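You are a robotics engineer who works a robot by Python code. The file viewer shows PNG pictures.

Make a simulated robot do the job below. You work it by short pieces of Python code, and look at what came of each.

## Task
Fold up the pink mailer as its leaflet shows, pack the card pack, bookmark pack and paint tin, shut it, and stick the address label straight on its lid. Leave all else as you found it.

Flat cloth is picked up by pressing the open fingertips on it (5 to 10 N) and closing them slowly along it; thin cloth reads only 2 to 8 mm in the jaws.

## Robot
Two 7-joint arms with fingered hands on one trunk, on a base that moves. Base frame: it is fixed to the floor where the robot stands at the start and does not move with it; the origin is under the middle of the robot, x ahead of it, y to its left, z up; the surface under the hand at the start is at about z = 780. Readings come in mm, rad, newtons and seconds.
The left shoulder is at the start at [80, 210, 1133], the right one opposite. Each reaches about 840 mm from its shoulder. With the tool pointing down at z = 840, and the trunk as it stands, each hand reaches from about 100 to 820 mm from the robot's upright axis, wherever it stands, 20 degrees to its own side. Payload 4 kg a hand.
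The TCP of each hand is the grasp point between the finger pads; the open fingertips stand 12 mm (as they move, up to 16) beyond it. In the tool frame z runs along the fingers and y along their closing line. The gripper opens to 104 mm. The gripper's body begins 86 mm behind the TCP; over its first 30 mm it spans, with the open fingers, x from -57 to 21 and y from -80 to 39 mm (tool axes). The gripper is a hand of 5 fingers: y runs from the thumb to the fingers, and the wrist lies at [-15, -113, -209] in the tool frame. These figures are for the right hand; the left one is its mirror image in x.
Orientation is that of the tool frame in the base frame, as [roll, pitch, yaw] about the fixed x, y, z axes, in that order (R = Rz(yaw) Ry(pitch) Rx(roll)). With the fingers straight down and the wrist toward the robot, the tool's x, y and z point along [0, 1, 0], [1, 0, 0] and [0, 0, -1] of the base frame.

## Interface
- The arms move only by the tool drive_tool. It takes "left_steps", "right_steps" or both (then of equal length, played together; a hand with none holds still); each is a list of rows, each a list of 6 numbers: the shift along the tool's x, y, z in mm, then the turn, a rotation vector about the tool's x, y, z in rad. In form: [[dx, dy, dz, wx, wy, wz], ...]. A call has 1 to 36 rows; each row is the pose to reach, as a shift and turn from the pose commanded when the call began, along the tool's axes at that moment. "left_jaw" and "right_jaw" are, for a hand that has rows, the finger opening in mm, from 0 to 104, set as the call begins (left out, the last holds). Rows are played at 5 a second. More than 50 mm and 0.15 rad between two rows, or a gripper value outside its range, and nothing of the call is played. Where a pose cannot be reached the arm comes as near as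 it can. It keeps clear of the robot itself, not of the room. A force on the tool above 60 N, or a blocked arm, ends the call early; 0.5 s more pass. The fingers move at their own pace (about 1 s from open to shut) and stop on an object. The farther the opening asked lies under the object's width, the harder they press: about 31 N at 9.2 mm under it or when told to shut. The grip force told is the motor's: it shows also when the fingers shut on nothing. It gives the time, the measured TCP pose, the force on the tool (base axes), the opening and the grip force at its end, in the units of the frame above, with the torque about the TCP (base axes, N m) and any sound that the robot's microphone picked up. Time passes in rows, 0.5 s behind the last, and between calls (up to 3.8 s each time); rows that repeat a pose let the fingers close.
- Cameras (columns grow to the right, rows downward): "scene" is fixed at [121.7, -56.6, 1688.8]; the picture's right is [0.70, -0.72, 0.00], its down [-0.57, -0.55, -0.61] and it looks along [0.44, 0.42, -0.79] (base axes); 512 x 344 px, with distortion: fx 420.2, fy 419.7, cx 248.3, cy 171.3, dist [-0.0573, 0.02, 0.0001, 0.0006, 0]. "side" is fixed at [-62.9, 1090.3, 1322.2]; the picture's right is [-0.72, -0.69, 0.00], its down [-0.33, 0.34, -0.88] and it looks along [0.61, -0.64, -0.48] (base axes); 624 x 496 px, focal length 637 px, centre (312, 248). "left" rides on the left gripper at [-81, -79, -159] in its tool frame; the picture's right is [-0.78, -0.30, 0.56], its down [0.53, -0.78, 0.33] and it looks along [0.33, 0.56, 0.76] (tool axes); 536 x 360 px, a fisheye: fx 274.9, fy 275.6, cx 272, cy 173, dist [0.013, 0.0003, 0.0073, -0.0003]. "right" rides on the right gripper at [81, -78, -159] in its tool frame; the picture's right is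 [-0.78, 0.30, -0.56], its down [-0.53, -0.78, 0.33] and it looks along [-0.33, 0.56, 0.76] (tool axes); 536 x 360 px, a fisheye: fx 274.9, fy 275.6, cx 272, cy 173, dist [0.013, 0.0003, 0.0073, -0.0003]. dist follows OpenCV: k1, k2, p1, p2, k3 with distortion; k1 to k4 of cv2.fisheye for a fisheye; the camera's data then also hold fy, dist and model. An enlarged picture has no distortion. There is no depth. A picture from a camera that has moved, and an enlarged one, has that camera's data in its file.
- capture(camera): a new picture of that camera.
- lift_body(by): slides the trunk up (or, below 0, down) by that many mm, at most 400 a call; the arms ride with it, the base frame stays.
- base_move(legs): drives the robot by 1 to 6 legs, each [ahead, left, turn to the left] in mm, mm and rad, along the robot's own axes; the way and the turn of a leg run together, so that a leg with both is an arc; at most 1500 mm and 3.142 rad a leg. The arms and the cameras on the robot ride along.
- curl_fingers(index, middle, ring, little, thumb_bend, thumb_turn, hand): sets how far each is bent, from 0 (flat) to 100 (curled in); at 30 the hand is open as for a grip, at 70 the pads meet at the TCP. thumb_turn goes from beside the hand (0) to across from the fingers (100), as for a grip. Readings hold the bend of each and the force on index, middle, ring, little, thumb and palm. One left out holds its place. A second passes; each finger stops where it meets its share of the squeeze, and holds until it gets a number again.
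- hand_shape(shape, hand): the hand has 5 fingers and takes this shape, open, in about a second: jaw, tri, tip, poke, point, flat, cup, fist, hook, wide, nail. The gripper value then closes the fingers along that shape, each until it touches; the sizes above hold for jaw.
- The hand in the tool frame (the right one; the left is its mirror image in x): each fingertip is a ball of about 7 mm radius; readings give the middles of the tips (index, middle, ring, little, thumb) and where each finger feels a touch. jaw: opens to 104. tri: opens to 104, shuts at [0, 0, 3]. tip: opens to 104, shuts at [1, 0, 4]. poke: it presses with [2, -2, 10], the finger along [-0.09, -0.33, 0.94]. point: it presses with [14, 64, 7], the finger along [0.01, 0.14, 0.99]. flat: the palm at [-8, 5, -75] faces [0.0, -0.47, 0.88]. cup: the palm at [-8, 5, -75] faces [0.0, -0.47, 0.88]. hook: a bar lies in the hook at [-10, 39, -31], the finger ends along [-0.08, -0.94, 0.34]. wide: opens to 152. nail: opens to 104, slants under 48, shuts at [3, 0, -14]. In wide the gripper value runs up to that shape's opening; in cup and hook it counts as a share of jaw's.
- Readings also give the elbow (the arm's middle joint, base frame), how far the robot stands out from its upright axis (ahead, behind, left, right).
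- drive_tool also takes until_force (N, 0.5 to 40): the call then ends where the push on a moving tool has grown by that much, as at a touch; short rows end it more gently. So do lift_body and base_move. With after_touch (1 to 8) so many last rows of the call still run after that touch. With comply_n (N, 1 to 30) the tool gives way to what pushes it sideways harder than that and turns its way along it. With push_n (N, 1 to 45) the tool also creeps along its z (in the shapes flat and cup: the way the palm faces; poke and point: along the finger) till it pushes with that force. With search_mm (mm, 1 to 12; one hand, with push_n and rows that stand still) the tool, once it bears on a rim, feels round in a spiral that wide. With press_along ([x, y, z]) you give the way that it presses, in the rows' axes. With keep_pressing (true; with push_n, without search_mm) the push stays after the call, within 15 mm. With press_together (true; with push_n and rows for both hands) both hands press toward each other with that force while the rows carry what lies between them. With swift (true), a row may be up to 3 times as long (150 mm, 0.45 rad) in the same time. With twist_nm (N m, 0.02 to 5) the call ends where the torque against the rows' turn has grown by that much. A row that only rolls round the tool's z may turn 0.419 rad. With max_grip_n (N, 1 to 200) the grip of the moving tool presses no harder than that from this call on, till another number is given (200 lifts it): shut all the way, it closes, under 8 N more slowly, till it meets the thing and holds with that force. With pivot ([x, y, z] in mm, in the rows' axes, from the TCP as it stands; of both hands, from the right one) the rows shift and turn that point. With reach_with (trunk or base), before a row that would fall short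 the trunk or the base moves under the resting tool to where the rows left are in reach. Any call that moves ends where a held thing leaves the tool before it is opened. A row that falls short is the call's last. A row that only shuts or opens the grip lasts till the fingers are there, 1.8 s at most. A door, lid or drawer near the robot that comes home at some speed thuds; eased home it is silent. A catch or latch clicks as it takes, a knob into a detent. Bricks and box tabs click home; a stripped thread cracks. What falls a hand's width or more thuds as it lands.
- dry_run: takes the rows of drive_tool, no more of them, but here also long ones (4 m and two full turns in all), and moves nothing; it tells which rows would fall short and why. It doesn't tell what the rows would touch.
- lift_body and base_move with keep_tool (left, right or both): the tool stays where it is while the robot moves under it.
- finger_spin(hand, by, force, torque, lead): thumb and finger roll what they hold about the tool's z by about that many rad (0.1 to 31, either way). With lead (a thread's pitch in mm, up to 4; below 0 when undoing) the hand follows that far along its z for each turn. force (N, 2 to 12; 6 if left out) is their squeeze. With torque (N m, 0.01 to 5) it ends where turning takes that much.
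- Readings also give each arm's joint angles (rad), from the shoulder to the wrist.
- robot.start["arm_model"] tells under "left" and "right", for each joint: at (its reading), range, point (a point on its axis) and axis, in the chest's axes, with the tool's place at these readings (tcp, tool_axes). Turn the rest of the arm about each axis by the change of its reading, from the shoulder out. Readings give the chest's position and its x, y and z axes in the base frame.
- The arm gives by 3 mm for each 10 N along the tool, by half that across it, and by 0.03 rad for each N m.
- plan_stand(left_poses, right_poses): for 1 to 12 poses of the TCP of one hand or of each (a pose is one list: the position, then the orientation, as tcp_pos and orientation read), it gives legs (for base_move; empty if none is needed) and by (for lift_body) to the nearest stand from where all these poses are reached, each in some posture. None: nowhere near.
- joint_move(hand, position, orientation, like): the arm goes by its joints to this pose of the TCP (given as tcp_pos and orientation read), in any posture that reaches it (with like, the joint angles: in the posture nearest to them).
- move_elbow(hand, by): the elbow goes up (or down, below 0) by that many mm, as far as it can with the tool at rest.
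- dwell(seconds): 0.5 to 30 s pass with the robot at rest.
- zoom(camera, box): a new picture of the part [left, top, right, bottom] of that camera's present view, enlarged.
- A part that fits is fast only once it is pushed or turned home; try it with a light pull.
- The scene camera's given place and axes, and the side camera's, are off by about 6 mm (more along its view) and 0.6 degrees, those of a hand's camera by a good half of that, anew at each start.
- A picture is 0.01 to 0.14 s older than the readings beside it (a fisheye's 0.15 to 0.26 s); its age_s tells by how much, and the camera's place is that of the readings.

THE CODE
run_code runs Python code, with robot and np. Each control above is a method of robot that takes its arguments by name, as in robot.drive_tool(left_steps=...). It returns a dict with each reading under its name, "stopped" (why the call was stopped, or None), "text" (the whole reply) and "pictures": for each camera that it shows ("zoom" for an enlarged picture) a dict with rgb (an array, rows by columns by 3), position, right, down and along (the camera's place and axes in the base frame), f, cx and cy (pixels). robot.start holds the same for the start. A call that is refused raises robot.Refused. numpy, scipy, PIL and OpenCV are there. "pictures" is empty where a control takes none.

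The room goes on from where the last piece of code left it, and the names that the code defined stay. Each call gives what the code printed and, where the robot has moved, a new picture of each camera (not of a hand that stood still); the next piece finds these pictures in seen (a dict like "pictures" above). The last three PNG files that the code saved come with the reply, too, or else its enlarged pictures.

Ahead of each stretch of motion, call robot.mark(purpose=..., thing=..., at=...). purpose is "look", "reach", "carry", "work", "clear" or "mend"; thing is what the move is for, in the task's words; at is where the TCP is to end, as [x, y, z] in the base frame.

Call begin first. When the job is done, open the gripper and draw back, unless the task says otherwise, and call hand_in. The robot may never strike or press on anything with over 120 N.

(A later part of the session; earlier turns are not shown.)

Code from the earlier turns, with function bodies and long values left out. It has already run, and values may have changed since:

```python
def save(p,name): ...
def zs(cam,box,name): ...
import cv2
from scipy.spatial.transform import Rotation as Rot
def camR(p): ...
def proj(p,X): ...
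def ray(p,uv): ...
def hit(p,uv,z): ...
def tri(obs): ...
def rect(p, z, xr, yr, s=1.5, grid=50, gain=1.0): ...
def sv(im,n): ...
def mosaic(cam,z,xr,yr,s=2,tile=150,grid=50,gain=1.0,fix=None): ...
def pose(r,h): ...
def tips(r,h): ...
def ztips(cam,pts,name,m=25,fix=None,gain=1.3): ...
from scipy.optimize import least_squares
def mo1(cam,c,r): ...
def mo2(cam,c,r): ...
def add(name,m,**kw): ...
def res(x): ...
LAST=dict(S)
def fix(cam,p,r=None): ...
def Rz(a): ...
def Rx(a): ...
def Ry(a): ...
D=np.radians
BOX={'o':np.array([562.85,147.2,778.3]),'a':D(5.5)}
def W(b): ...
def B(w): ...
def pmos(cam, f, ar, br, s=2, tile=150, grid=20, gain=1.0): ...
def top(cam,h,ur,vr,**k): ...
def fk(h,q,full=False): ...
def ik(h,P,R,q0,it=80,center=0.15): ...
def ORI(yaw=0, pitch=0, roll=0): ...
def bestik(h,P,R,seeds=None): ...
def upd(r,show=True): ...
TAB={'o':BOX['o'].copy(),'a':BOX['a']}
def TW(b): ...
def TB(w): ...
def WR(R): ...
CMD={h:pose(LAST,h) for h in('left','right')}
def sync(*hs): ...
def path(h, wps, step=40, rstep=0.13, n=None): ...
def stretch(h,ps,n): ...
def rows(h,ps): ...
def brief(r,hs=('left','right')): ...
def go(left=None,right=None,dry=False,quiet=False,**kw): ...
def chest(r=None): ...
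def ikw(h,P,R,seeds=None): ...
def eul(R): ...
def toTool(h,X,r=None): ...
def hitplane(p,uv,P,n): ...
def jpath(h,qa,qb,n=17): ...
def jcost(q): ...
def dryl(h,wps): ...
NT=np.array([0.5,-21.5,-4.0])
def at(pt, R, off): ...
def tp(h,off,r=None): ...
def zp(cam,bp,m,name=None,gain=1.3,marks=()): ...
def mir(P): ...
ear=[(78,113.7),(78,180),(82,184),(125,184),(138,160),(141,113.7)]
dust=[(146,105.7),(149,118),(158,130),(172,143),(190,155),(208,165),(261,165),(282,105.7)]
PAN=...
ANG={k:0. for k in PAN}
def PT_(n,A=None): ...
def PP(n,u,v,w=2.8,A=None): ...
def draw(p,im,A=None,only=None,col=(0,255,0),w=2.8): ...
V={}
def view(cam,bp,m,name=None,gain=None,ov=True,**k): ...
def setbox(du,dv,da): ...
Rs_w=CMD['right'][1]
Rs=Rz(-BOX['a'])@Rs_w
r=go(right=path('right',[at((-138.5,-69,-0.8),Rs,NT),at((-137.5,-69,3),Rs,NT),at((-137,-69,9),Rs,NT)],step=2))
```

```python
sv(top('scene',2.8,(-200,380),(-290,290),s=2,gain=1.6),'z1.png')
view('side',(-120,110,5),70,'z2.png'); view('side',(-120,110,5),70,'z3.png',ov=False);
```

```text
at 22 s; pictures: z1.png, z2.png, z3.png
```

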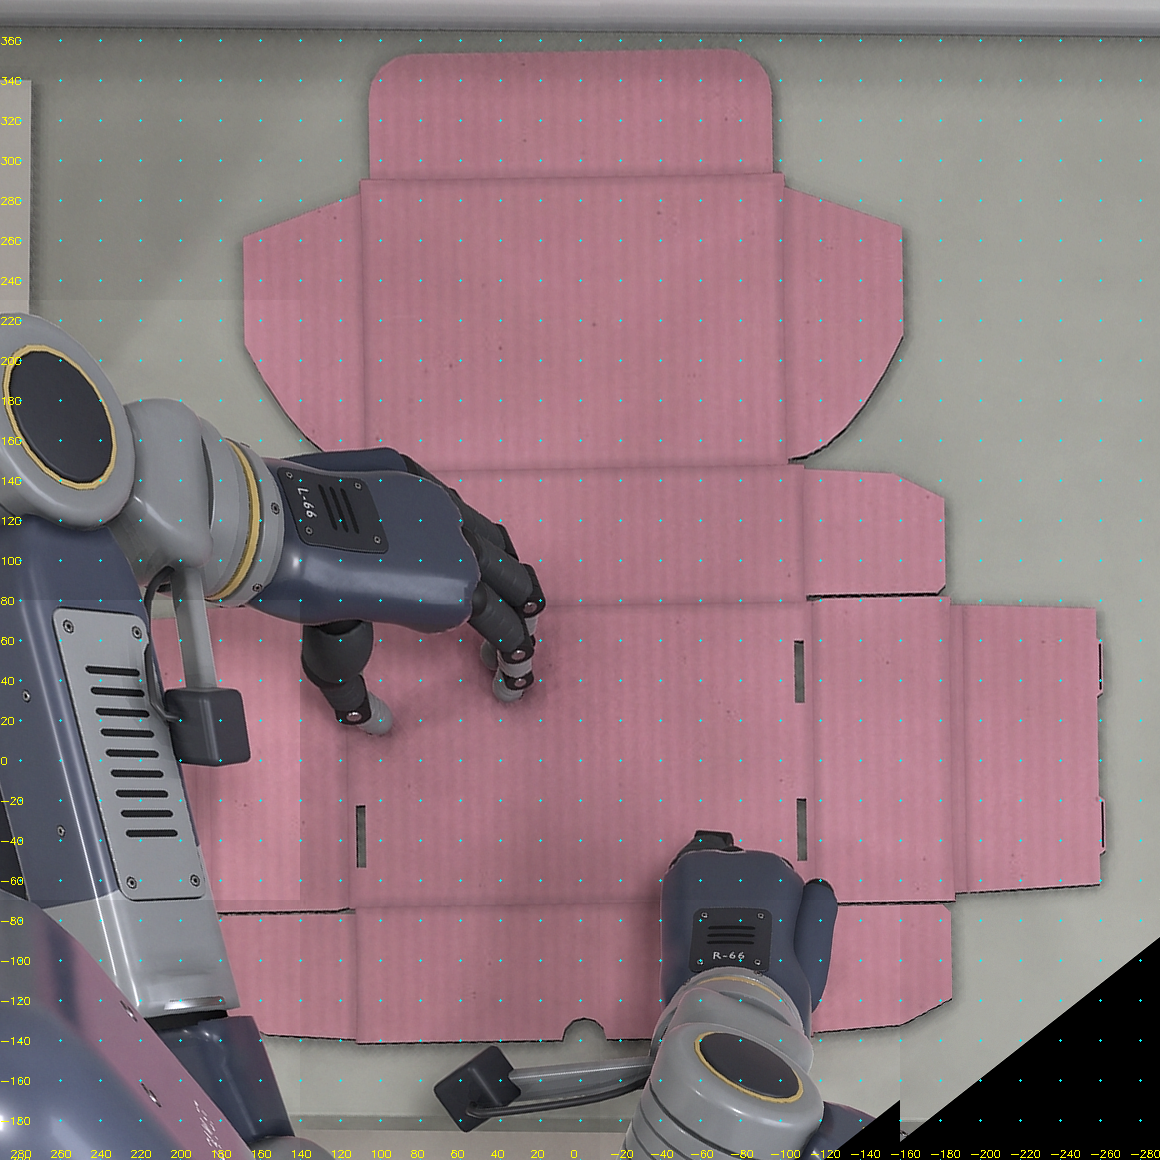

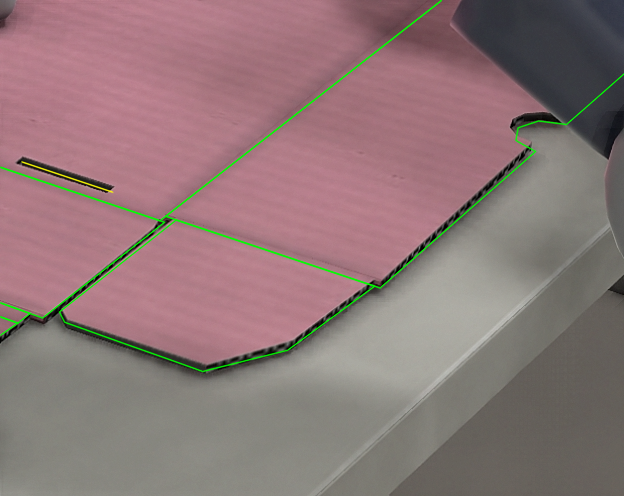

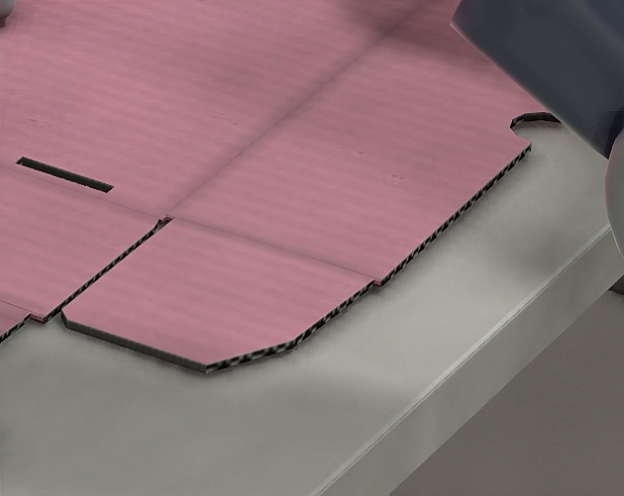

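```python
setbox(3.2,0,0.9)
def carry(h,newo,newa,pose0=None):
    # pose of the hand if the box frame goes to (newo,newa)
    p,R=pose0 or CMD[h]; dR=Rz(newa-BOX['a']); return (newo+dR@(p-BOX['o']),dR@R)
sync('left')
p,R=CMD['left']; piv=np.array([-6,31.7,11]); R1=R@Rx(-0.03); p1=p+R@piv-R1@piv
no,na=TW((-62,-15,0)),TAB['a']
tg=carry('left',no,na,(p1,R1))
ps=[(p1,R1)]*2+path('left',[tg],step=11)[0:0]
CMD0=CMD['left']; CMD['left']=(p1,R1); ps+=path('left',[tg],step=11); CMD['left']=CMD0; ps+=[tg]
go(left=ps,dry=True)
robot.mark(purpose='carry',thing='pink mailer (slide its front wall over the table edge)',at=tg[0].round().tolist())
r=go(left=ps,push_n=7,keep_pressing=True)
BOX['o'],BOX['a']=no,na
print(r['left_joint angles'],TB(r['left_elbow']))
sv(top('scene',2.8,(-200,380),(-290,290),s=2,gain=1.6),'z1.png')
```

```text
10 rows: every row is in reach
left fingertips at the last pose, as now bent (base frame): [[525.0, 165.0, 786.0], [541.0, 172.0, 788.0], [556.0, 178.0, 791.0], [571.0, 182.0, 803.0], [504.0, 227.0, 788.0]]
left tcp [-41.8  53.7  16.8] cmd err [-0.6 -0.9 -0.4] rot err 0.006 F [1.3 1.1 7.5] gap 50.4 ff [3.7, 0.0, 0.0, 0.0, 2.9, 0.1]
   tips [[-37.0, 21.6, 12.4], [-21.8, 27.1, 14.0], [-6.0, 29.5, 17.3], [10.3, 33.5, 29.7], [-53.5, 84.2, 14.7]]
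  > left joints allow a turn about the tool's z of: [2.793, -2.967]
[-0.527, 0.421, 0.52, 1.679, 0.407, -1.778, -1.087] [-323.78144662  144.59878051   72.7       ]
at 25 s; pictures: scene, left, side, z1.png
```

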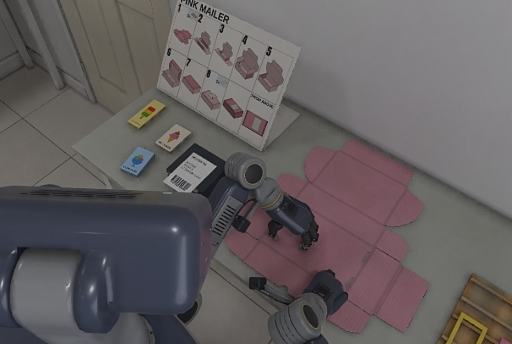

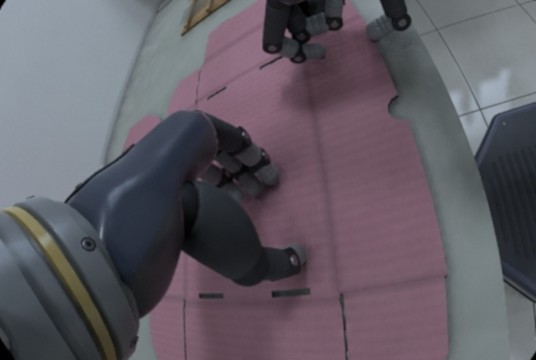

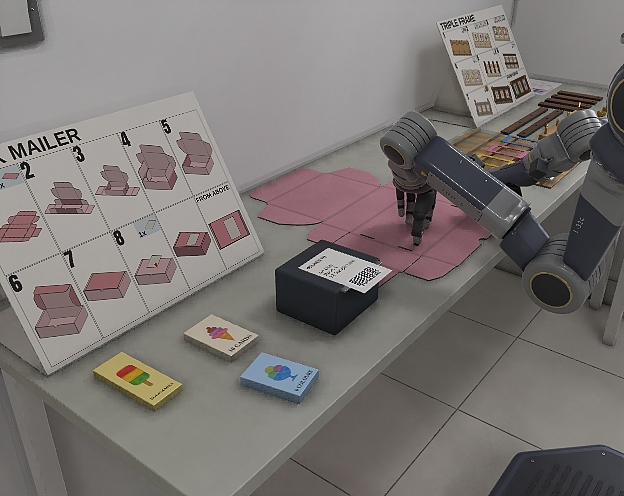

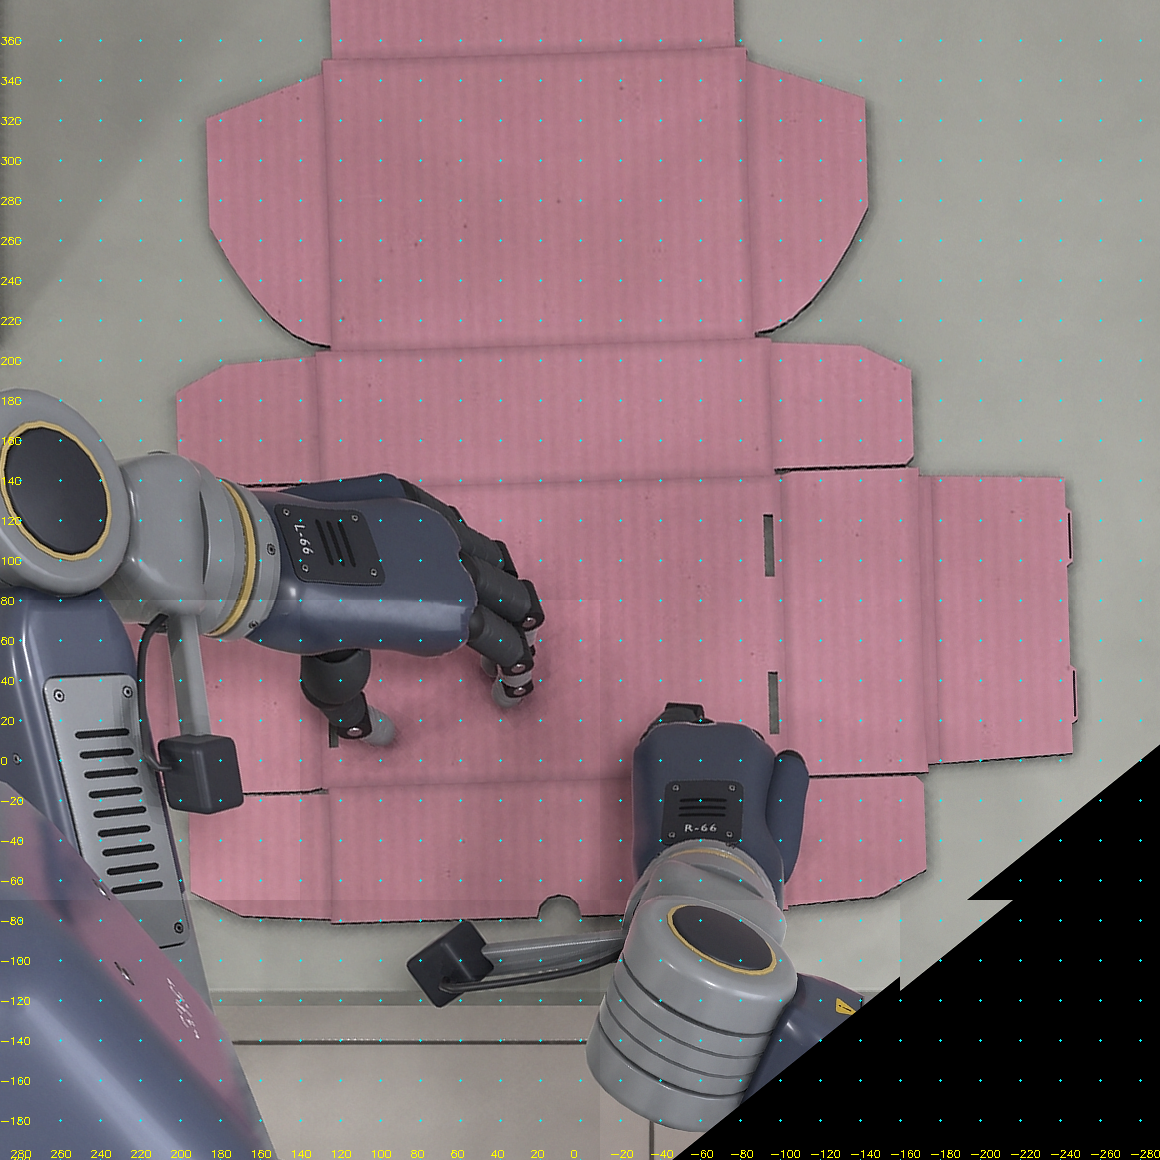

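```python
BOX['o'],BOX['a']=TW((4.5,0.05,0)),TAB['a']+D(1.5)
def TP(pt,R,off=(0,0,0)): return (TW(np.asarray(pt,float)-R@np.asarray(off,float)),Rz(TAB['a'])@R)
def dr(h,poses,pr=True):
    r=robot.dry_run(**{h+'_steps':rows(h,poses)}); t=r['text'].split('\n')[0]
    if pr: print(t[:300])
    return t
TH=np.array([0.5,-25.8,-14])
for Dl in(140,):
  for yaw,v in((30,-80),(45,-80),(60,-80),(45,-100)):
    print(Dl,yaw,v,end=': ')
    dr('right',[TP((-Dl-100,v-60,60),ORI(yaw,15),TH),TP((-Dl-152,v-15,-8),ORI(yaw,25),TH),TP((-Dl-135,v-15,-8),ORI(yaw,25),TH),TP((-Dl-120,v-15,40),ORI(yaw,15),TH),TP((-Dl-80,v-15,58),ORI(yaw,5),TH)])
  for yaw in(90,70):
    print('side R',yaw,end=': ')
    dr('right',[TP((-Dl-55,-200,100),ORI(yaw,15)),TP((-Dl-55,-275,-8),ORI(yaw,35),(0,-50,3)),TP((-Dl-55,-140,130),ORI(yaw,10),(0,-50,3)),TP((-Dl+10,-100,25),ORI(90,0))])
    print('side L',yaw,end=': ')
    dr('left',[TP((-Dl-55,200,150),ORI(-yaw,15)),TP((-Dl-55,245,-8),ORI(-yaw,35),(0,-50,3)),TP((-Dl-55,110,130),ORI(-yaw,10),(0,-50,3)),TP((-Dl+10,100,25),ORI(-90,0))])
  print('lid',end=': '); dr('right',[TP((100,-100,100),ORI(0,0)),TP((-Dl+355,-30,0),ORI(0,-8),(2,20,-5)),TP((-Dl+270,-30,200),ORI(0,0),(2,20,-5)),TP((-Dl+75,-30,270),ORI(0,0),(2,20,-5)),TP((-Dl-60,-30,230),ORI(0,0),(2,20,-5))])
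```

```text
140 30 -80: right hand would fall short: row 1, 2, 3, 4 (row 1: joint 3 at its end (1 is at the shoulder); short by 29.0 mm and 0.122 rad; another posture of the arm reaches the last pose; with reach_with the robot looks for a place from which the rows are in reach)
140 45 -80: right hand would fall short: row 2, 3, 4 (row 2: joint 3 at its end (1 is at the shoulder); short by 89.0 mm and 0.175 rad; another posture of the arm reaches the last pose; with reach_with the robot looks for a place from which the rows are in reach)
140 60 -80: right hand would fall short: row 2, 3, 4 (row 2: joint 3 at its end (1 is at the shoulder); short by 69.0 mm and 0.122 rad; another posture of the arm reaches the last pose; with reach_with the robot looks for a place from which the rows are in reach)
140 45 -100: right hand would fall short: row 2, 3, 4 (row 2: joint 3 at its end (1 is at the shoulder); short by 86.0 mm and 0.157 rad; another posture of the arm reaches the last pose; with reach_with the robot looks for a place from which the rows are in reach)
side R 90: every row is in reach
side L 90: every row is in reach
side R 70: right hand would fall short: row 3 (row 3: the arm would meet the robot's body; short by 38.0 mm and 0.087 rad; another posture of the arm reaches the last pose; with reach_with the robot looks for a place from which the rows are in reach)
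side L 70: left hand would fall short: row 2, 3 (row 2: joint 1, 6 at its end (1 is at the shoulder); short by 68.0 mm and 0.192 rad; another posture of the arm reaches the last pose; with reach_with the robot looks for a place from which the rows are in reach)
lid: right hand would fall short: row 5 (row 5: the arm would meet the robot's body; short by 6.0 mm and 0.0 rad; the last pose is in reach with the trunk moved by 50.0 mm; with reach_with the robot looks for a place from which the rows are in reach)
at 25 s; pictures: scene, side
```

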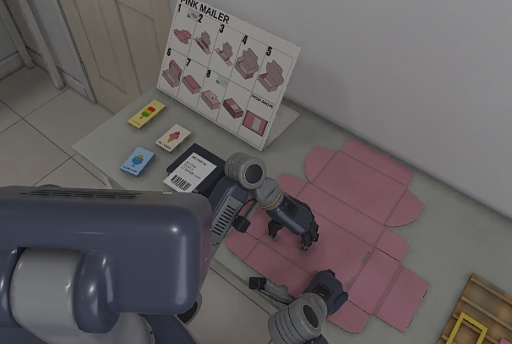

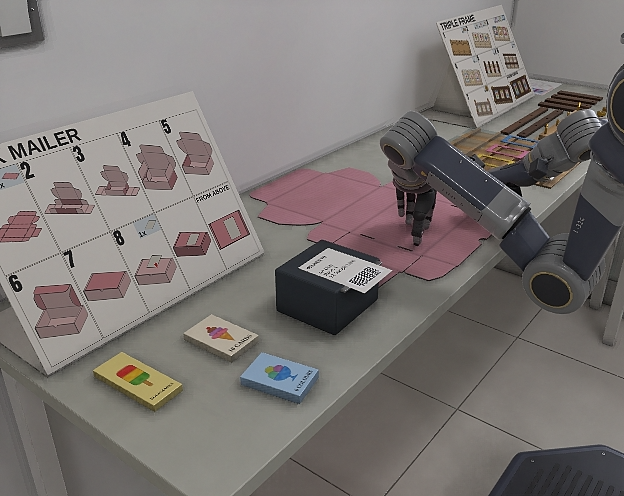

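```python
sync('left','right')
RL=WR(ORI(-70,-0.3)); p=CMD['left'][0]
robot.mark(purpose='mend',thing='base panel of the pink mailer (firm, wide hold)',at=W((22,48,14)).round().tolist())
Rs=ORI(0,11)
pr=tp('right',NT); print(pr)
r=go(left=path('left',[(p+[0,0,8],RL),(W((22,48,24)),RL),(W((22,48,17)),RL)],step=20),right=path('right',[at((-149,-60,9),Rs,NT),at((-149,-60,3),Rs,NT)],step=5),left_jaw=100)
r=go(left=[CMD['left']]*6,push_n=20,keep_pressing=True)
r=go(right=path('right',[at((-149,-60,-4),Rs,NT)],step=1),until_force=1.5)
print('nail',tp('right',NT)); brief(r,['left'])
view('left',(-140,-60,5),25,'z1.png');
```

```text
[-142.32325796  -68.89113481    8.25579483]
left tcp [22.  48.3 15.3] cmd err [ 0.   0.3 -1.7] rot err 0.011 F [-0.7  1.3  6.9] gap 96.6 ff [0.0, 6.0, 0.0, 0.1, 0.0, 0.0]
   tips [[35.1, -5.1, 10.7], [51.3, -1.3, 11.6], [67.0, 3.7, 13.8], [80.6, 10.6, 33.0], [2.0, 102.9, 13.5]]
right tcp [-127.3  -60.2    3. ] cmd err [-0.2  0.3 -0.2] rot err 0.010 F [ 0.4  0.1 -0.4] gap 36.0 ff [0.1, 0.0, 0.0, 0.0, 0.0, 0.0]
   tips [[-105.7, -58.4, 21.6], [-141.0, -68.9, 48.5], [-145.2, -85.4, 55.4], [-147.7, -96.4, 62.3], [-155.4, -59.3, 12.6]]
  > left joints allow a turn about the tool's z of: [2.269, -3.84]
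  > right joints allow a turn about the tool's z of: [2.793, -1.745]
left tcp [21.7 47.6 14.9] cmd err [-0.3 -0.4 -2.1] rot err 0.039 F [-5.7  3.7 22. ] gap 100.0 ff [0.1, 19.1, 0.1, 0.1, 2.2, 0.1]
   tips [[34.6, -6.0, 11.8], [50.0, -2.6, 12.6], [66.5, 2.7, 15.4], [79.7, 10.0, 34.8], [2.1, 102.3, 11.3]]
  > left joints allow a turn about the tool's z of: [2.094, -3.84]
STOPPED: stopped in row 7 (right hand): the force on the tool changed by as much as was asked; the commanded pose now lies on the row's line, as far along as the tool got
right tcp [-128.4  -60.1    0.3] cmd err [-1.3  0.4  4.1] rot err 0.010 F [0.6 0.7 0.1] gap 36.0 ff [0.0, 0.0, 0.0, 0.0, 0.7, 0.1]
   tips [[-106.8, -58.3, 18.9], [-142.1, -68.8, 45.8], [-146.3, -85.3, 52.7], [-148.7, -96.3, 59.6], [-156.5, -59.1, 9.9]]
  > right joints allow a turn about the tool's z of: [2.793, -1.745]
  > stopped in row 7 (right hand): the force on the tool changed by as much as was asked; the commanded pose now lies on the row's line, as far along as the tool got
nail [-1.50265634e+02 -5.93840801e+01  4.57504407e-02]
left tcp [22.1 48.  14. ] cmd err [ 0.3  0.4 -0.9] rot err 0.008 F [-6.3  5.6 20.8] gap 93.9 ff [0.0, 18.4, 0.1, 0.1, 2.9, 0.0]
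   tips [[34.7, -5.6, 10.6], [51.3, -2.0, 11.1], [66.7, 2.9, 14.1], [80.0, 10.1, 33.4], [4.6, 101.0, 10.1]]
  > right joints allow a turn about the tool's z of: [2.793, -1.745]
  > stopped in row 7 (right hand): the force on the tool changed by as much as was asked; the commanded pose now lies on the row's line, as far along as the tool got
at 30 s; pictures: scene, right, left, side, z1.png
```

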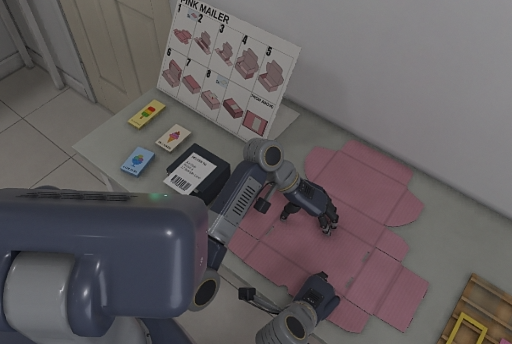

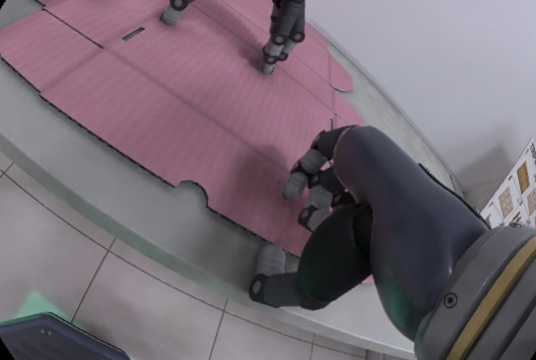

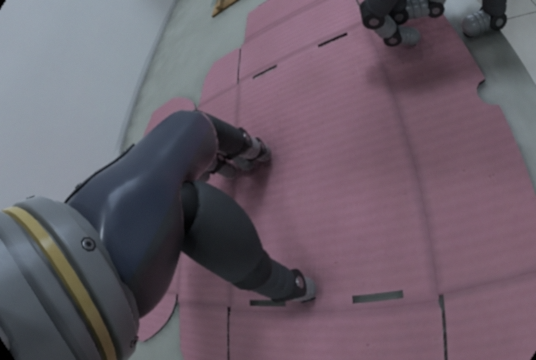

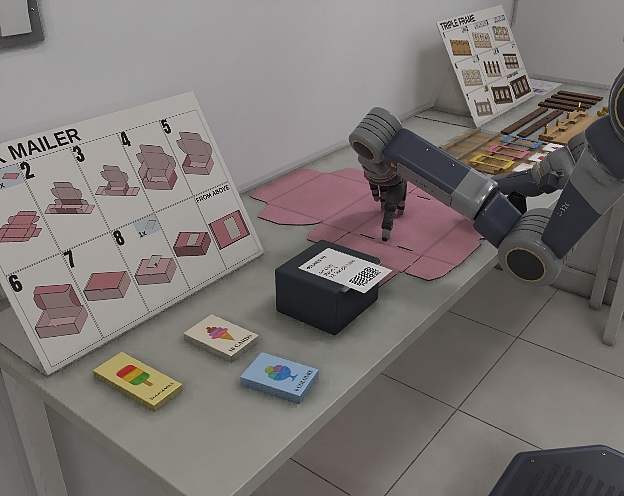

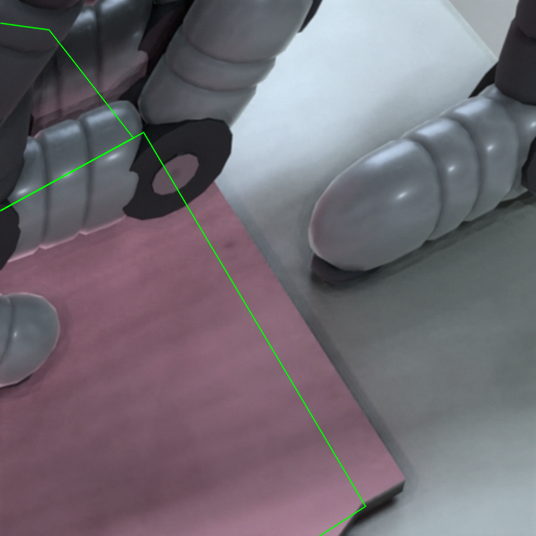

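```python
from scipy.ndimage import map_coordinates, gaussian_filter
def pinkness(p):
    if 'pk' not in p:
        a=p['rgb'].astype(float); p['pk']=gaussian_filter((a[...,0]-a[...,1])/(a[...,0]+a[...,1]+40),0.8)
    return p['pk']
def samples(n,ds=7):
    P=np.array(PAN[n][3],float); cen=P.mean(0); out=[]
    for a,b in zip(P,np.roll(P,-1,0)):
        L=np.linalg.norm(b-a)
        if L<12: continue
        t=(b-a)/L; nn=np.array([t[1],-t[0]])
        if nn@((a+b)/2-cen)<0: nn=-nn
        for s in np.arange(4,L-3,ds): out.append((a+t*s,t,nn))
    return out
def fit(pics,free=(),pose_=True,panels=None,rng=(8,4,2),show=True):
    free=list(free); panels=panels or [k for k in PAN if k!='base']
    for R_ in rng:
        obs=[]
        for p in pics:
            pk=pinkness(p); Hh,Ww=pk.shape
            for n in panels:
                R,t=PT_(n); w=2.8 if (B(p['position'])-PP(n,*np.mean(PAN[n][3],0)))@R[:,2]>0 else 0.
                for a,tt,nn in samples(n):
                    X=np.array([[*a,w],[*(a+tt),w],[*(a+nn),w]])@R.T+t; u=proj(p,W(X))
                    d=u[1]-u[0]; m=np.array([d[1],-d[0]])/max(np.linalg.norm(d),1e-6)
                    if m@(u[2]-u[0])<0: m=-m
                    k=p['f']/np.linalg.norm(W(X[0])-p['position'])
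                    if not(8<u[0][0]<Ww-8 and 8<u[0][1]<Hh-8) or m@(u[2]-u[0])<0.15*k: continue
                    s=np.arange(-R_*k-2,R_*k+2.01,0.5); pr=map_coordinates(pk,[u[0][1]+s*m[1],u[0][0]+s*m[0]],order=1,mode='nearest')
                    hi=np.percentile(pr,85)
                    if hi<0.08: continue
                    c=np.where((pr[:-1]>hi*.55)&(pr[1:]<=hi*.55))[0]
                    if len(c)==0: continue
                    i=c[np.argmin(abs(s[c]))]; s0=s[i]+0.5*(pr[i]-hi*.55)/(pr[i]-pr[i+1])
                    obs.append((p,n,np.array([*a,w]),u[0]+s0*m,m,k))
        groups={}
        for o in obs: groups.setdefault((id(o[0]),o[1]),[]).append(o)
        G=[(g[0][0],g[0][1],np.array([o[2] for o in g]),np.array([o[3] for o in g]),np.array([o[4] for o in g]),np.array([o[5] for o in g])) for g in groups.values()]
        def res(x):
            A=dict(ANG)
            for i,n in enumerate(free): A[n]+=x[3+i]
            d=x[:3]*pose_; out=[]
            for p,n,X,uv,m,k in G:
                R,t=PT_(n,A); Y=(X@R.T+t)@Rz(D(d[2])).T+[d[0],d[1],0]
                out.append(((proj(p,W(Y))-uv)*m).sum(1)/k)
            return np.concatenate(out+[x*0.02])
        s=least_squares(res,np.zeros(3+len(free)),loss='cauchy',f_scale=max(R_/5,.5))
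        if pose_: setbox(*s.x[:3])
        for i,n in enumerate(free): ANG[n]+=s.x[3+i]
    if show: print('box in TAB',TB(BOX['o'])[:2].round(1),'%.2f deg'%np.degrees(BOX['a']-TAB['a']),{n:round(ANG[n],1) for n in free},'inliers',int((abs(s.fun)<1).sum()),'of',len(s.fun))
def shots(spec): return [zp(c,b,m) for c,b,m in spec]
pics=shots([('scene',(220,0,0),150),('scene',(0,-150,0),130),('side',(220,0,0),130),('side',(-60,130,0),100)])
fit(pics)
view('left',(-140,-60,5),25,'z1.png'); view('right',(-140,-40,5),45,'z2.png'); print(tp('right',NT))
```

```text
box in TAB [ 2.8 -0.3] 1.73 deg {} inliers 302 of 348
[-1.48825351e+02 -5.84640562e+01  4.57504407e-02]
at 30 s; pictures: z1.png, z2.png
```

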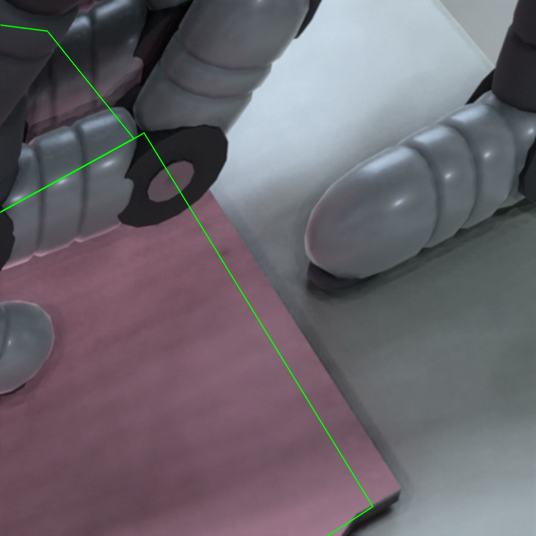

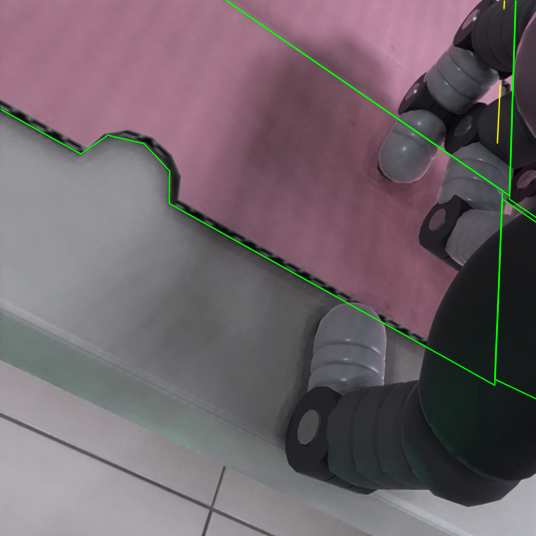

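```python
robot.mark(purpose='work',thing='front wall of the pink mailer',at=at((-139,-59,0),Rs,NT)[0].round().tolist())
r=go(right=path('right',[at((-146,-59,-0.4),Rs,NT),at((-136,-59,-0.4),Rs,NT)],step=1),until_force=4.5)
print('nail',tp('right',NT),LAST['right_fingertips']); brief(r,['left'])
view('left',(-143,-60,5),16,'z1.png',ov=False);
pics=shots([('scene',(220,0,0),150),('scene',(0,-150,0),130),('side',(220,0,0),130),('side',(-60,130,0),100)]); fit(pics,free=['F'])
```

```text
STOPPED: stopped in row 10 (right hand): the force on the tool changed by as much as was asked; the commanded pose now lies on the row's line, as far along as the tool got
right tcp [-119.3  -58.1    0.4] cmd err [-5.1  1.4  0.6] rot err 0.009 F [-1.1 -1.   0.5] gap 36.2 ff [0.0, 0.1, 0.0, 0.1, 2.4, 0.0]
   tips [[-97.6, -55.9, 18.8], [-132.6, -67.1, 46.0], [-136.4, -83.7, 52.9], [-138.6, -94.7, 59.8], [-147.9, -55.4, 10.4]]
  > right joints allow a turn about the tool's z of: [0.524, -1.571]
  > stopped in row 10 (right hand): the force on the tool changed by as much as was asked; the commanded pose now lies on the row's line, as far along as the tool got
nail [-141.13368435  -57.80530894    0.25559055] [[2.0, 24.8, -14.0], [-8.8, -4.5, -47.3], [-25.3, -7.1, -54.9], [-36.3, -8.1, -62.1], [3.0, -26.2, -15.2]]
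left tcp [24.8 48.8 15.3] cmd err [1.2 1.  0.4] rot err 0.011 F [-3.7  3.5 20. ] gap 92.3 ff [0.1, 16.4, 0.0, 0.1, 3.2, 0.1]
   tips [[37.3, -4.8, 11.7], [54.3, -2.4, 12.3], [69.3, 3.6, 15.2], [82.7, 10.7, 34.5], [7.5, 101.9, 11.7]]
  > right joints allow a turn about the tool's z of: [0.524, -1.571]
  > stopped in row 10 (right hand): the force on the tool changed by as much as was asked; the commanded pose now lies on the row's line, as far along as the tool got
box in TAB [ 4.1 -1.6] 1.95 deg {'F': np.float64(0.7)} inliers 314 of 344
at 34 s; pictures: scene, right, side, z1.png
```

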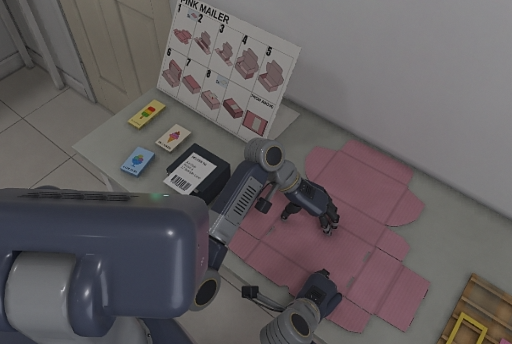

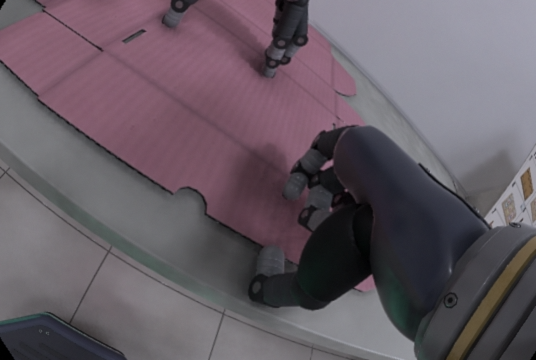

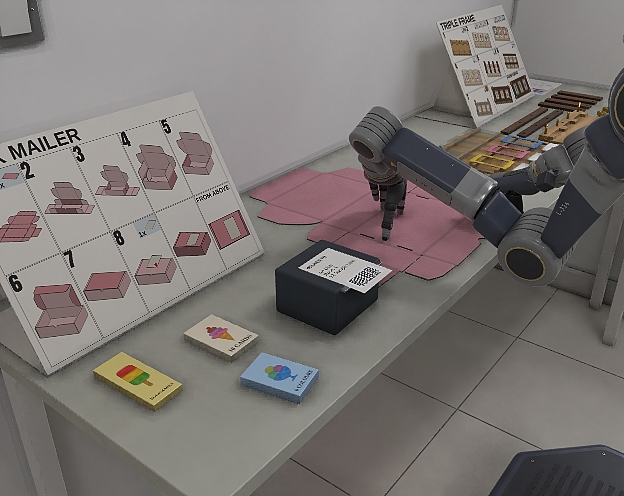

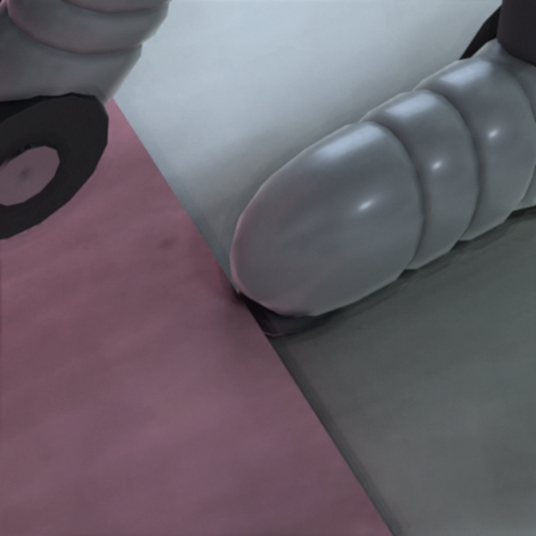

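```python
r=go(right=path('right',[at((-139,-58,0.3),Rs,NT),at((-138.8,-58,4),Rs,NT),at((-138.3,-58,10),Rs,NT),at((-137,-58,16),Rs,NT)],step=3))
print('nail',tp('right',NT),LAST['right_fingertips']); brief(r,['left'])
view('left',(-140,-60,15),22,'z1.png',ov=False); view('side',(-120,110,5),70,'z2.png');
```

```text
right tcp [-115.   -59.4   13.8] cmd err [ 0.1 -0.9 -2.4] rot err 0.007 F [-0.1 -0.1 -1.1] gap 35.7 ff [0.1, 0.0, 0.0, 0.0, 0.0, 0.1]
   tips [[-93.4, -57.4, 32.3], [-128.6, -67.9, 59.4], [-132.7, -84.4, 66.4], [-135.1, -95.3, 73.3], [-143.6, -56.2, 23.6]]
  > right joints allow a turn about the tool's z of: [0.524, -1.396]
nail [-136.85356703  -58.80133314   13.5646208 ] [[2.0, 24.8, -14.0], [-8.8, -4.5, -47.3], [-25.3, -7.1, -54.9], [-36.3, -8.1, -62.1], [3.0, -26.2, -15.2]]
left tcp [25.6 47.6 14.6] cmd err [ 3.  -1.5 -0.3] rot err 0.015 F [ 0.1  0.8 19.3] gap 92.5 ff [0.0, 14.3, 0.0, 0.0, 5.5, 0.1]
   tips [[38.6, -5.9, 11.0], [55.5, -3.4, 11.6], [70.4, 2.8, 14.5], [83.7, 10.0, 33.8], [6.1, 100.5, 11.0]]
  > right joints allow a turn about the tool's z of: [0.524, -1.396]
at 37 s; pictures: scene, right, side, z1.png, z2.png
```

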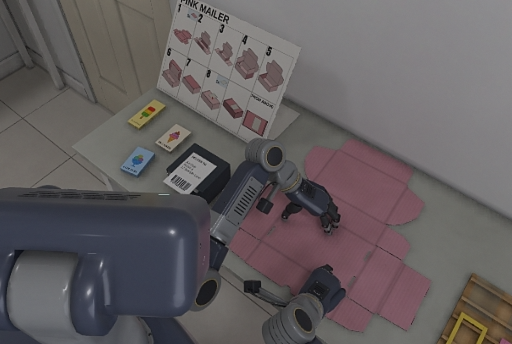

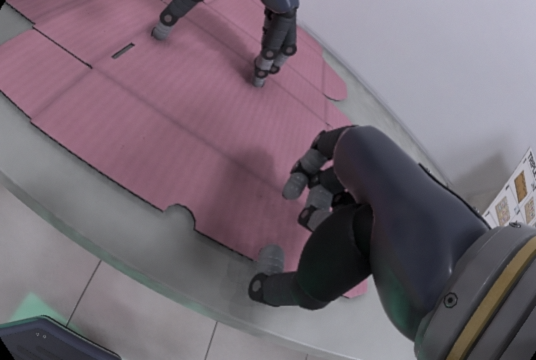

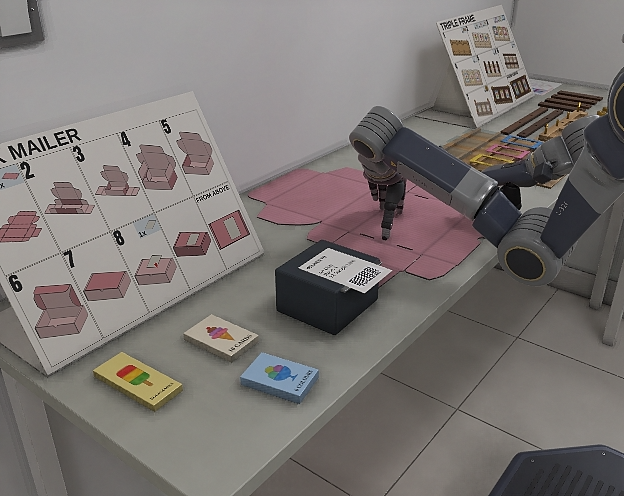

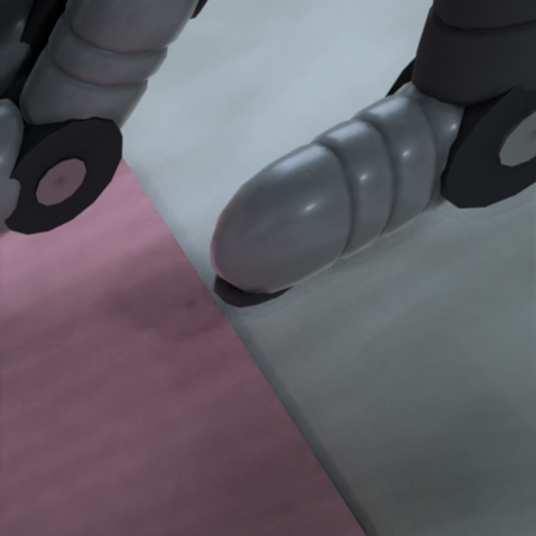

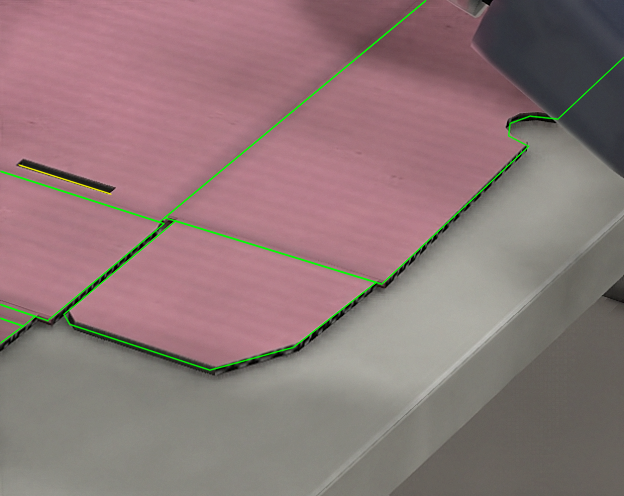

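```python
Dl=140; V0=-25
def short(t): return 'ok' if t.startswith('every') else t[t.find('row'):][:95]
for d,dz in [(60,0),(60,60),(90,0),(90,60),(120,0)]:
    def T_(p,R,off=(0,0,0)): return TP((p[0]-Dl+d,p[1]+V0,p[2]-dz),R,off)
    print('d',d,'dz',dz)
    for yaw in(20,45):
        print('  front',yaw,short(dr('right',[T_((-60,-120,80),ORI(yaw,15),TH),T_((-155,-75,-8),ORI(yaw,25),TH),T_((-135,-75,-8),ORI(yaw,25),TH),T_((-120,-75,40),ORI(yaw,15),TH),T_((-80,-75,58),ORI(yaw,5),TH)],False)))
    print('  lid',short(dr('right',[T_((150,-100,100),ORI(0,0)),T_((345,-60,50),ORI(0,0),(2,20,-5)),T_((270,-60,200),ORI(0,0),(2,20,-5)),T_((75,-60,270),ORI(0,0),(2,20,-5)),T_((-60,-60,230),ORI(0,0),(2,20,-5))],False)))
    print('  rock',short(dr('left',[T_((0,200,80),ORI(-20,0)),T_((-60,215,-8),ORI(0,20),(0,-55,10)),T_((-60,215,3),ORI(0,0),(0,-55,10))],False)))
    print('  sideL',short(dr('left',[T_((-55,200,150),ORI(-75,15)),T_((-55,270,-8),ORI(-75,35),(0,-50,3)),T_((-55,130,130),ORI(-80,10),(0,-50,3)),T_((10,100,25),ORI(-90,0))],False)))
```

```text
d 60 dz 0
  front 20 row 2, 3, 4 (row 2: joint 3 at its end (1 is at the shoulder); short by 73.0 mm and 0.087 rad; 
  front 45 row 2, 3 (row 2: joint 3 at its end (1 is at the shoulder); short by 41.0 mm and 0.052 rad; ano
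  lid ok
  rock ok
  sideL ok
d 60 dz 60
  front 20 row 2, 3, 4 (row 2: joint 3 at its end (1 is at the shoulder); short by 95.0 mm and 0.122 rad; 
  front 45 row 2, 3, 4 (row 2: joint 3 at its end (1 is at the shoulder); short by 61.0 mm and 0.07 rad; a
  lid ok
  rock ok
  sideL ok
d 90 dz 0
  front 20 row 2, 3 (row 2: joint 3 at its end (1 is at the shoulder); short by 50.0 mm and 0.052 rad; ano
  front 45 row 2 (row 2: joint 3 at its end (1 is at the shoulder); short by 16.0 mm and 0.017 rad; anothe
  lid ok
  rock ok
  sideL ok
d 90 dz 60
  front 20 row 2, 3, 4 (row 2: joint 3 at its end (1 is at the shoulder); short by 70.0 mm and 0.087 rad; 
  front 45 row 2, 3 (row 2: joint 3 at its end (1 is at the shoulder); short by 35.0 mm and 0.052 rad; ano
  lid row 2 (row 2: joint 4 at its end (1 is at the shoulder); short by 5.0 mm and 0.0 rad; another p
  rock ok
  sideL ok
d 120 dz 0
  front 20 row 2, 3 (row 2: joint 3 at its end (1 is at the shoulder); short by 25.0 mm and 0.035 rad; ano
  front 45 ok
  lid row 2 (row 2: joint 4 at its end (1 is at the shoulder); short by 21.0 mm and 0.0 rad; another 
  rock ok
  sideL ok
at 40 s; pictures: scene, side
```

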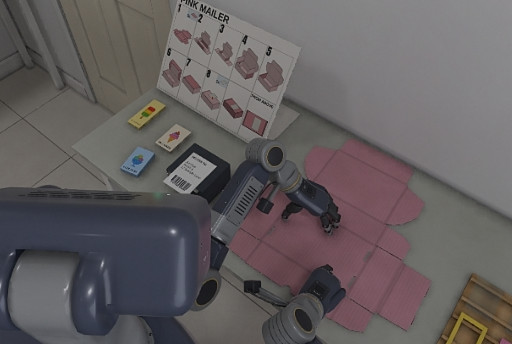

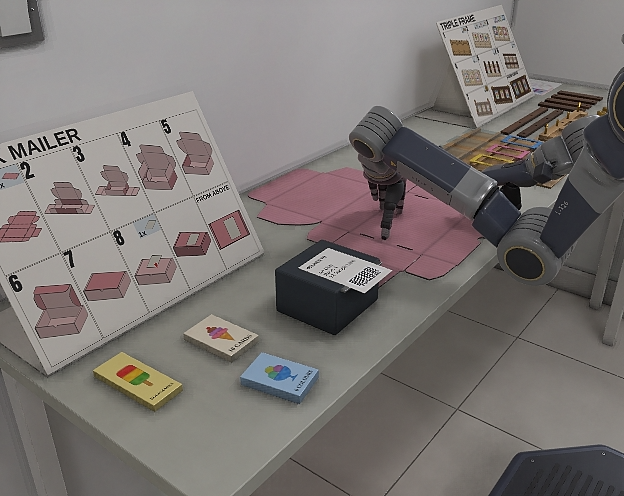

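```python
pics=shots([('scene',(220,0,0),150),('scene',(0,-150,0),130),('side',(220,0,0),130),('side',(-60,130,0),100)]); ANG['F']=0; fit(pics)
sync('left','right')
RLh=ORI(-8,-10); RRh=ORI(8,-10)
oL=np.array([-6.1,31.7,3.8]); oR=np.array([1,37,3.])
pl=path('left',[(CMD['left'][0]+[0,0,25],CMD['left'][1]),at((154,150,40),RLh,oL),at((154,150,22),RLh,oL)],step=30)
pr=path('right',[(CMD['right'][0]+[0,0,28],CMD['right'][1]),at((154,-150,45),RRh,oR),at((154,-150,22),RRh,oR)],step=35)
go(left=pl,right=pr,dry=True)
robot.mark(purpose='reach',thing='back ears of the pink mailer',at=pr[-1][0].round().tolist())
r=go(left=pl,right=pr,left_jaw=50,right_jaw=60)
print(r['left_fingertips'],r['right_fingertips'])
view('left',(150,150,5),45,'z1.png'); view('right',(150,-150,5),45,'z2.png');
```

```text
box in TAB [ 6.1 -2.5] 2.64 deg {} inliers 312 of 345
11 rows: every row is in reach
left fingertips at the last pose, as now bent (base frame): [[720.0, 316.0, 783.0], [722.0, 333.0, 783.0], [723.0, 350.0, 786.0], [724.0, 364.0, 806.0], [612.0, 322.0, 808.0]]
right fingertips at the last pose, as now bent (base frame): [[735.0, 17.0, 819.0], [716.0, 0.0, 857.0], [719.0, -16.0, 865.0], [722.0, -26.0, 872.0], [687.0, 3.0, 829.0]]
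left tcp [121.3 162.7  20.2] cmd err [ -3.3   2.4 -11. ] rot err 0.036 F [ 0.7 -0.2  0.6] gap 49.9 ff [0.0, 0.0, 0.0, 0.0, 0.0, 0.0]
   tips [[150.7, 152.8, 10.8], [152.8, 169.4, 9.6], [157.1, 184.9, 13.7], [163.3, 199.2, 25.9], [88.8, 167.1, 23.7]]
right tcp [ 119.1 -156.    32.8] cmd err [ 0.6 -0.   1.4] rot err 0.004 F [-1.   0.   0.2] gap 60.0 ff [0.0, 0.0, 0.0, 0.0, 0.1, 0.0]
   tips [[155.3, -150.7, 30.8], [124.2, -164.3, 80.1], [125.3, -180.8, 88.0], [127.1, -191.7, 95.3], [83.3, -160.9, 45.1]]
  > left joints allow a turn about the tool's z of: [1.396, -1.571]
  > right joints allow a turn about the tool's z of: [1.745, -1.222]
[[-5.7, 31.8, 3.0], [11.0, 31.8, 4.6], [27.1, 32.9, 0.5], [42.4, 34.5, -11.9], [-0.4, -32.8, 3.1]] [[0.2, 36.3, -4.4], [-8.8, -4.5, -47.3], [-25.3, -7.1, -54.9], [-36.3, -8.1, -62.1], [0.2, -37.8, -5.8]]
at 48 s; pictures: scene, right, left, side, z1.png, z2.png
```

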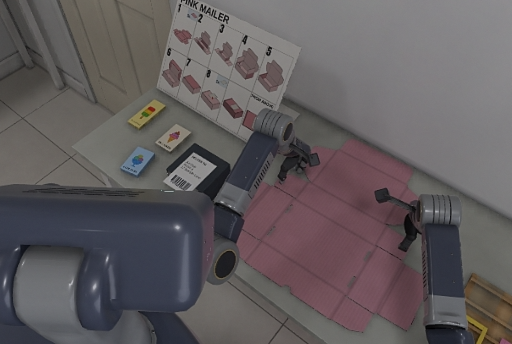

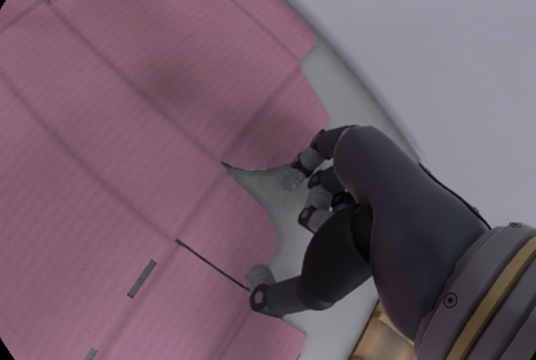

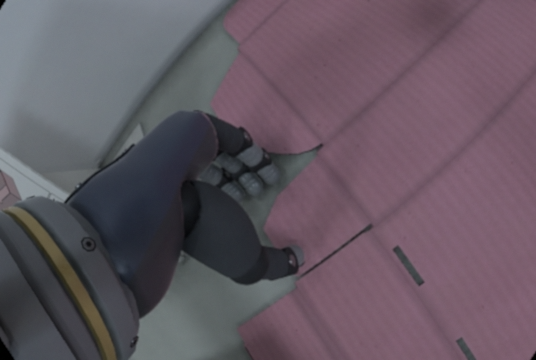

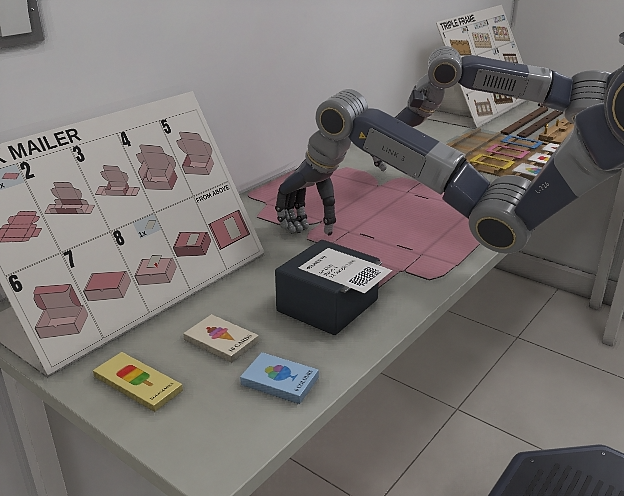

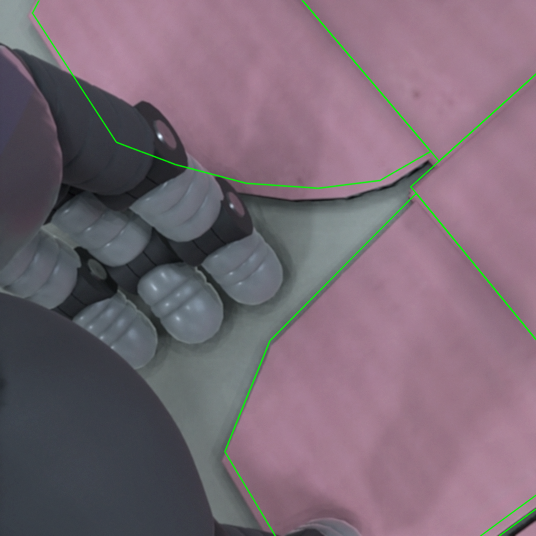

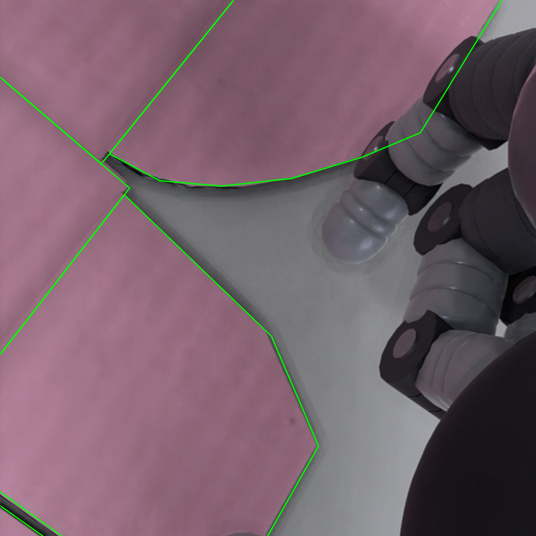

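```python
import re,json
def csync(h):
    # the commanded pose, read from dry runs
    def tipsat(row):
        t=robot.dry_run(**{h+'_steps':[row]})['text']; l=[x for x in t.split('\n') if 'fingertips at the last pose' in x and x.startswith(h)][0]
        return np.array(json.loads(l[l.index('[['):]))
    L=900; M=[];Cs=[]
    for i in range(3):
        e=np.zeros(6); e[i]=L; a=tipsat(e.tolist()); b=tipsat((-e).tolist()); M.append((a-b).mean(0)/(2*L)); Cs.append((a+b)/2)
    u,s,vt=np.linalg.svd(np.array(M).T); R=u@vt
    p=(np.mean(Cs,0)-np.array(LAST[h+'_fingertips'])@R.T).mean(0); CMD[h]=(p,R)
    pm,Rm=pose(LAST,h); print(h,'cmd - measured',(B(p)-B(pm)).round(1),np.degrees(Rot.from_matrix(Rm.T@R).as_rotvec()).round(2))
csync('left'); csync('right')
oR=np.array(LAST['right_fingertips'][0])
r=go(right=path('right',[at((152,-152,14),RRh,oR),at((152,-152,5),RRh,oR)],step=4),until_force=1.5)
csync('right')
```

```text
left cmd - measured [ 0.5 -1.  -0.4] [-0.14  0.13 -0.16]
right cmd - measured [ 0.3 -0.1 -1.5] [-0.   -0.04  0.06]
STOPPED: stopped in row 7 (right hand): the force on the tool changed by as much as was asked; the commanded pose now lies on the row's line, as far along as the tool got
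right tcp [ 115.8 -157.7   12. ] cmd err [-0.1 -0.5  5. ] rot err 0.003 F [0.1 0.2 0.3] gap 60.3 ff [0.6, 0.0, 0.0, 0.1, 0.0, 0.0]
   tips [[151.9, -152.4, 10.0], [120.8, -165.9, 59.3], [121.9, -182.5, 67.3], [123.8, -193.3, 74.5], [79.9, -162.7, 24.3]]
  > right joints allow a turn about the tool's z of: [1.745, -1.222]
  > stopped in row 7 (right hand): the force on the tool changed by as much as was asked; the commanded pose now lies on the row's line, as far along as the tool got
right cmd - measured [ 0.2  0.5 -0.4] [-0.06 -0.03  0.16]
at 50 s; pictures: scene, right, side
```

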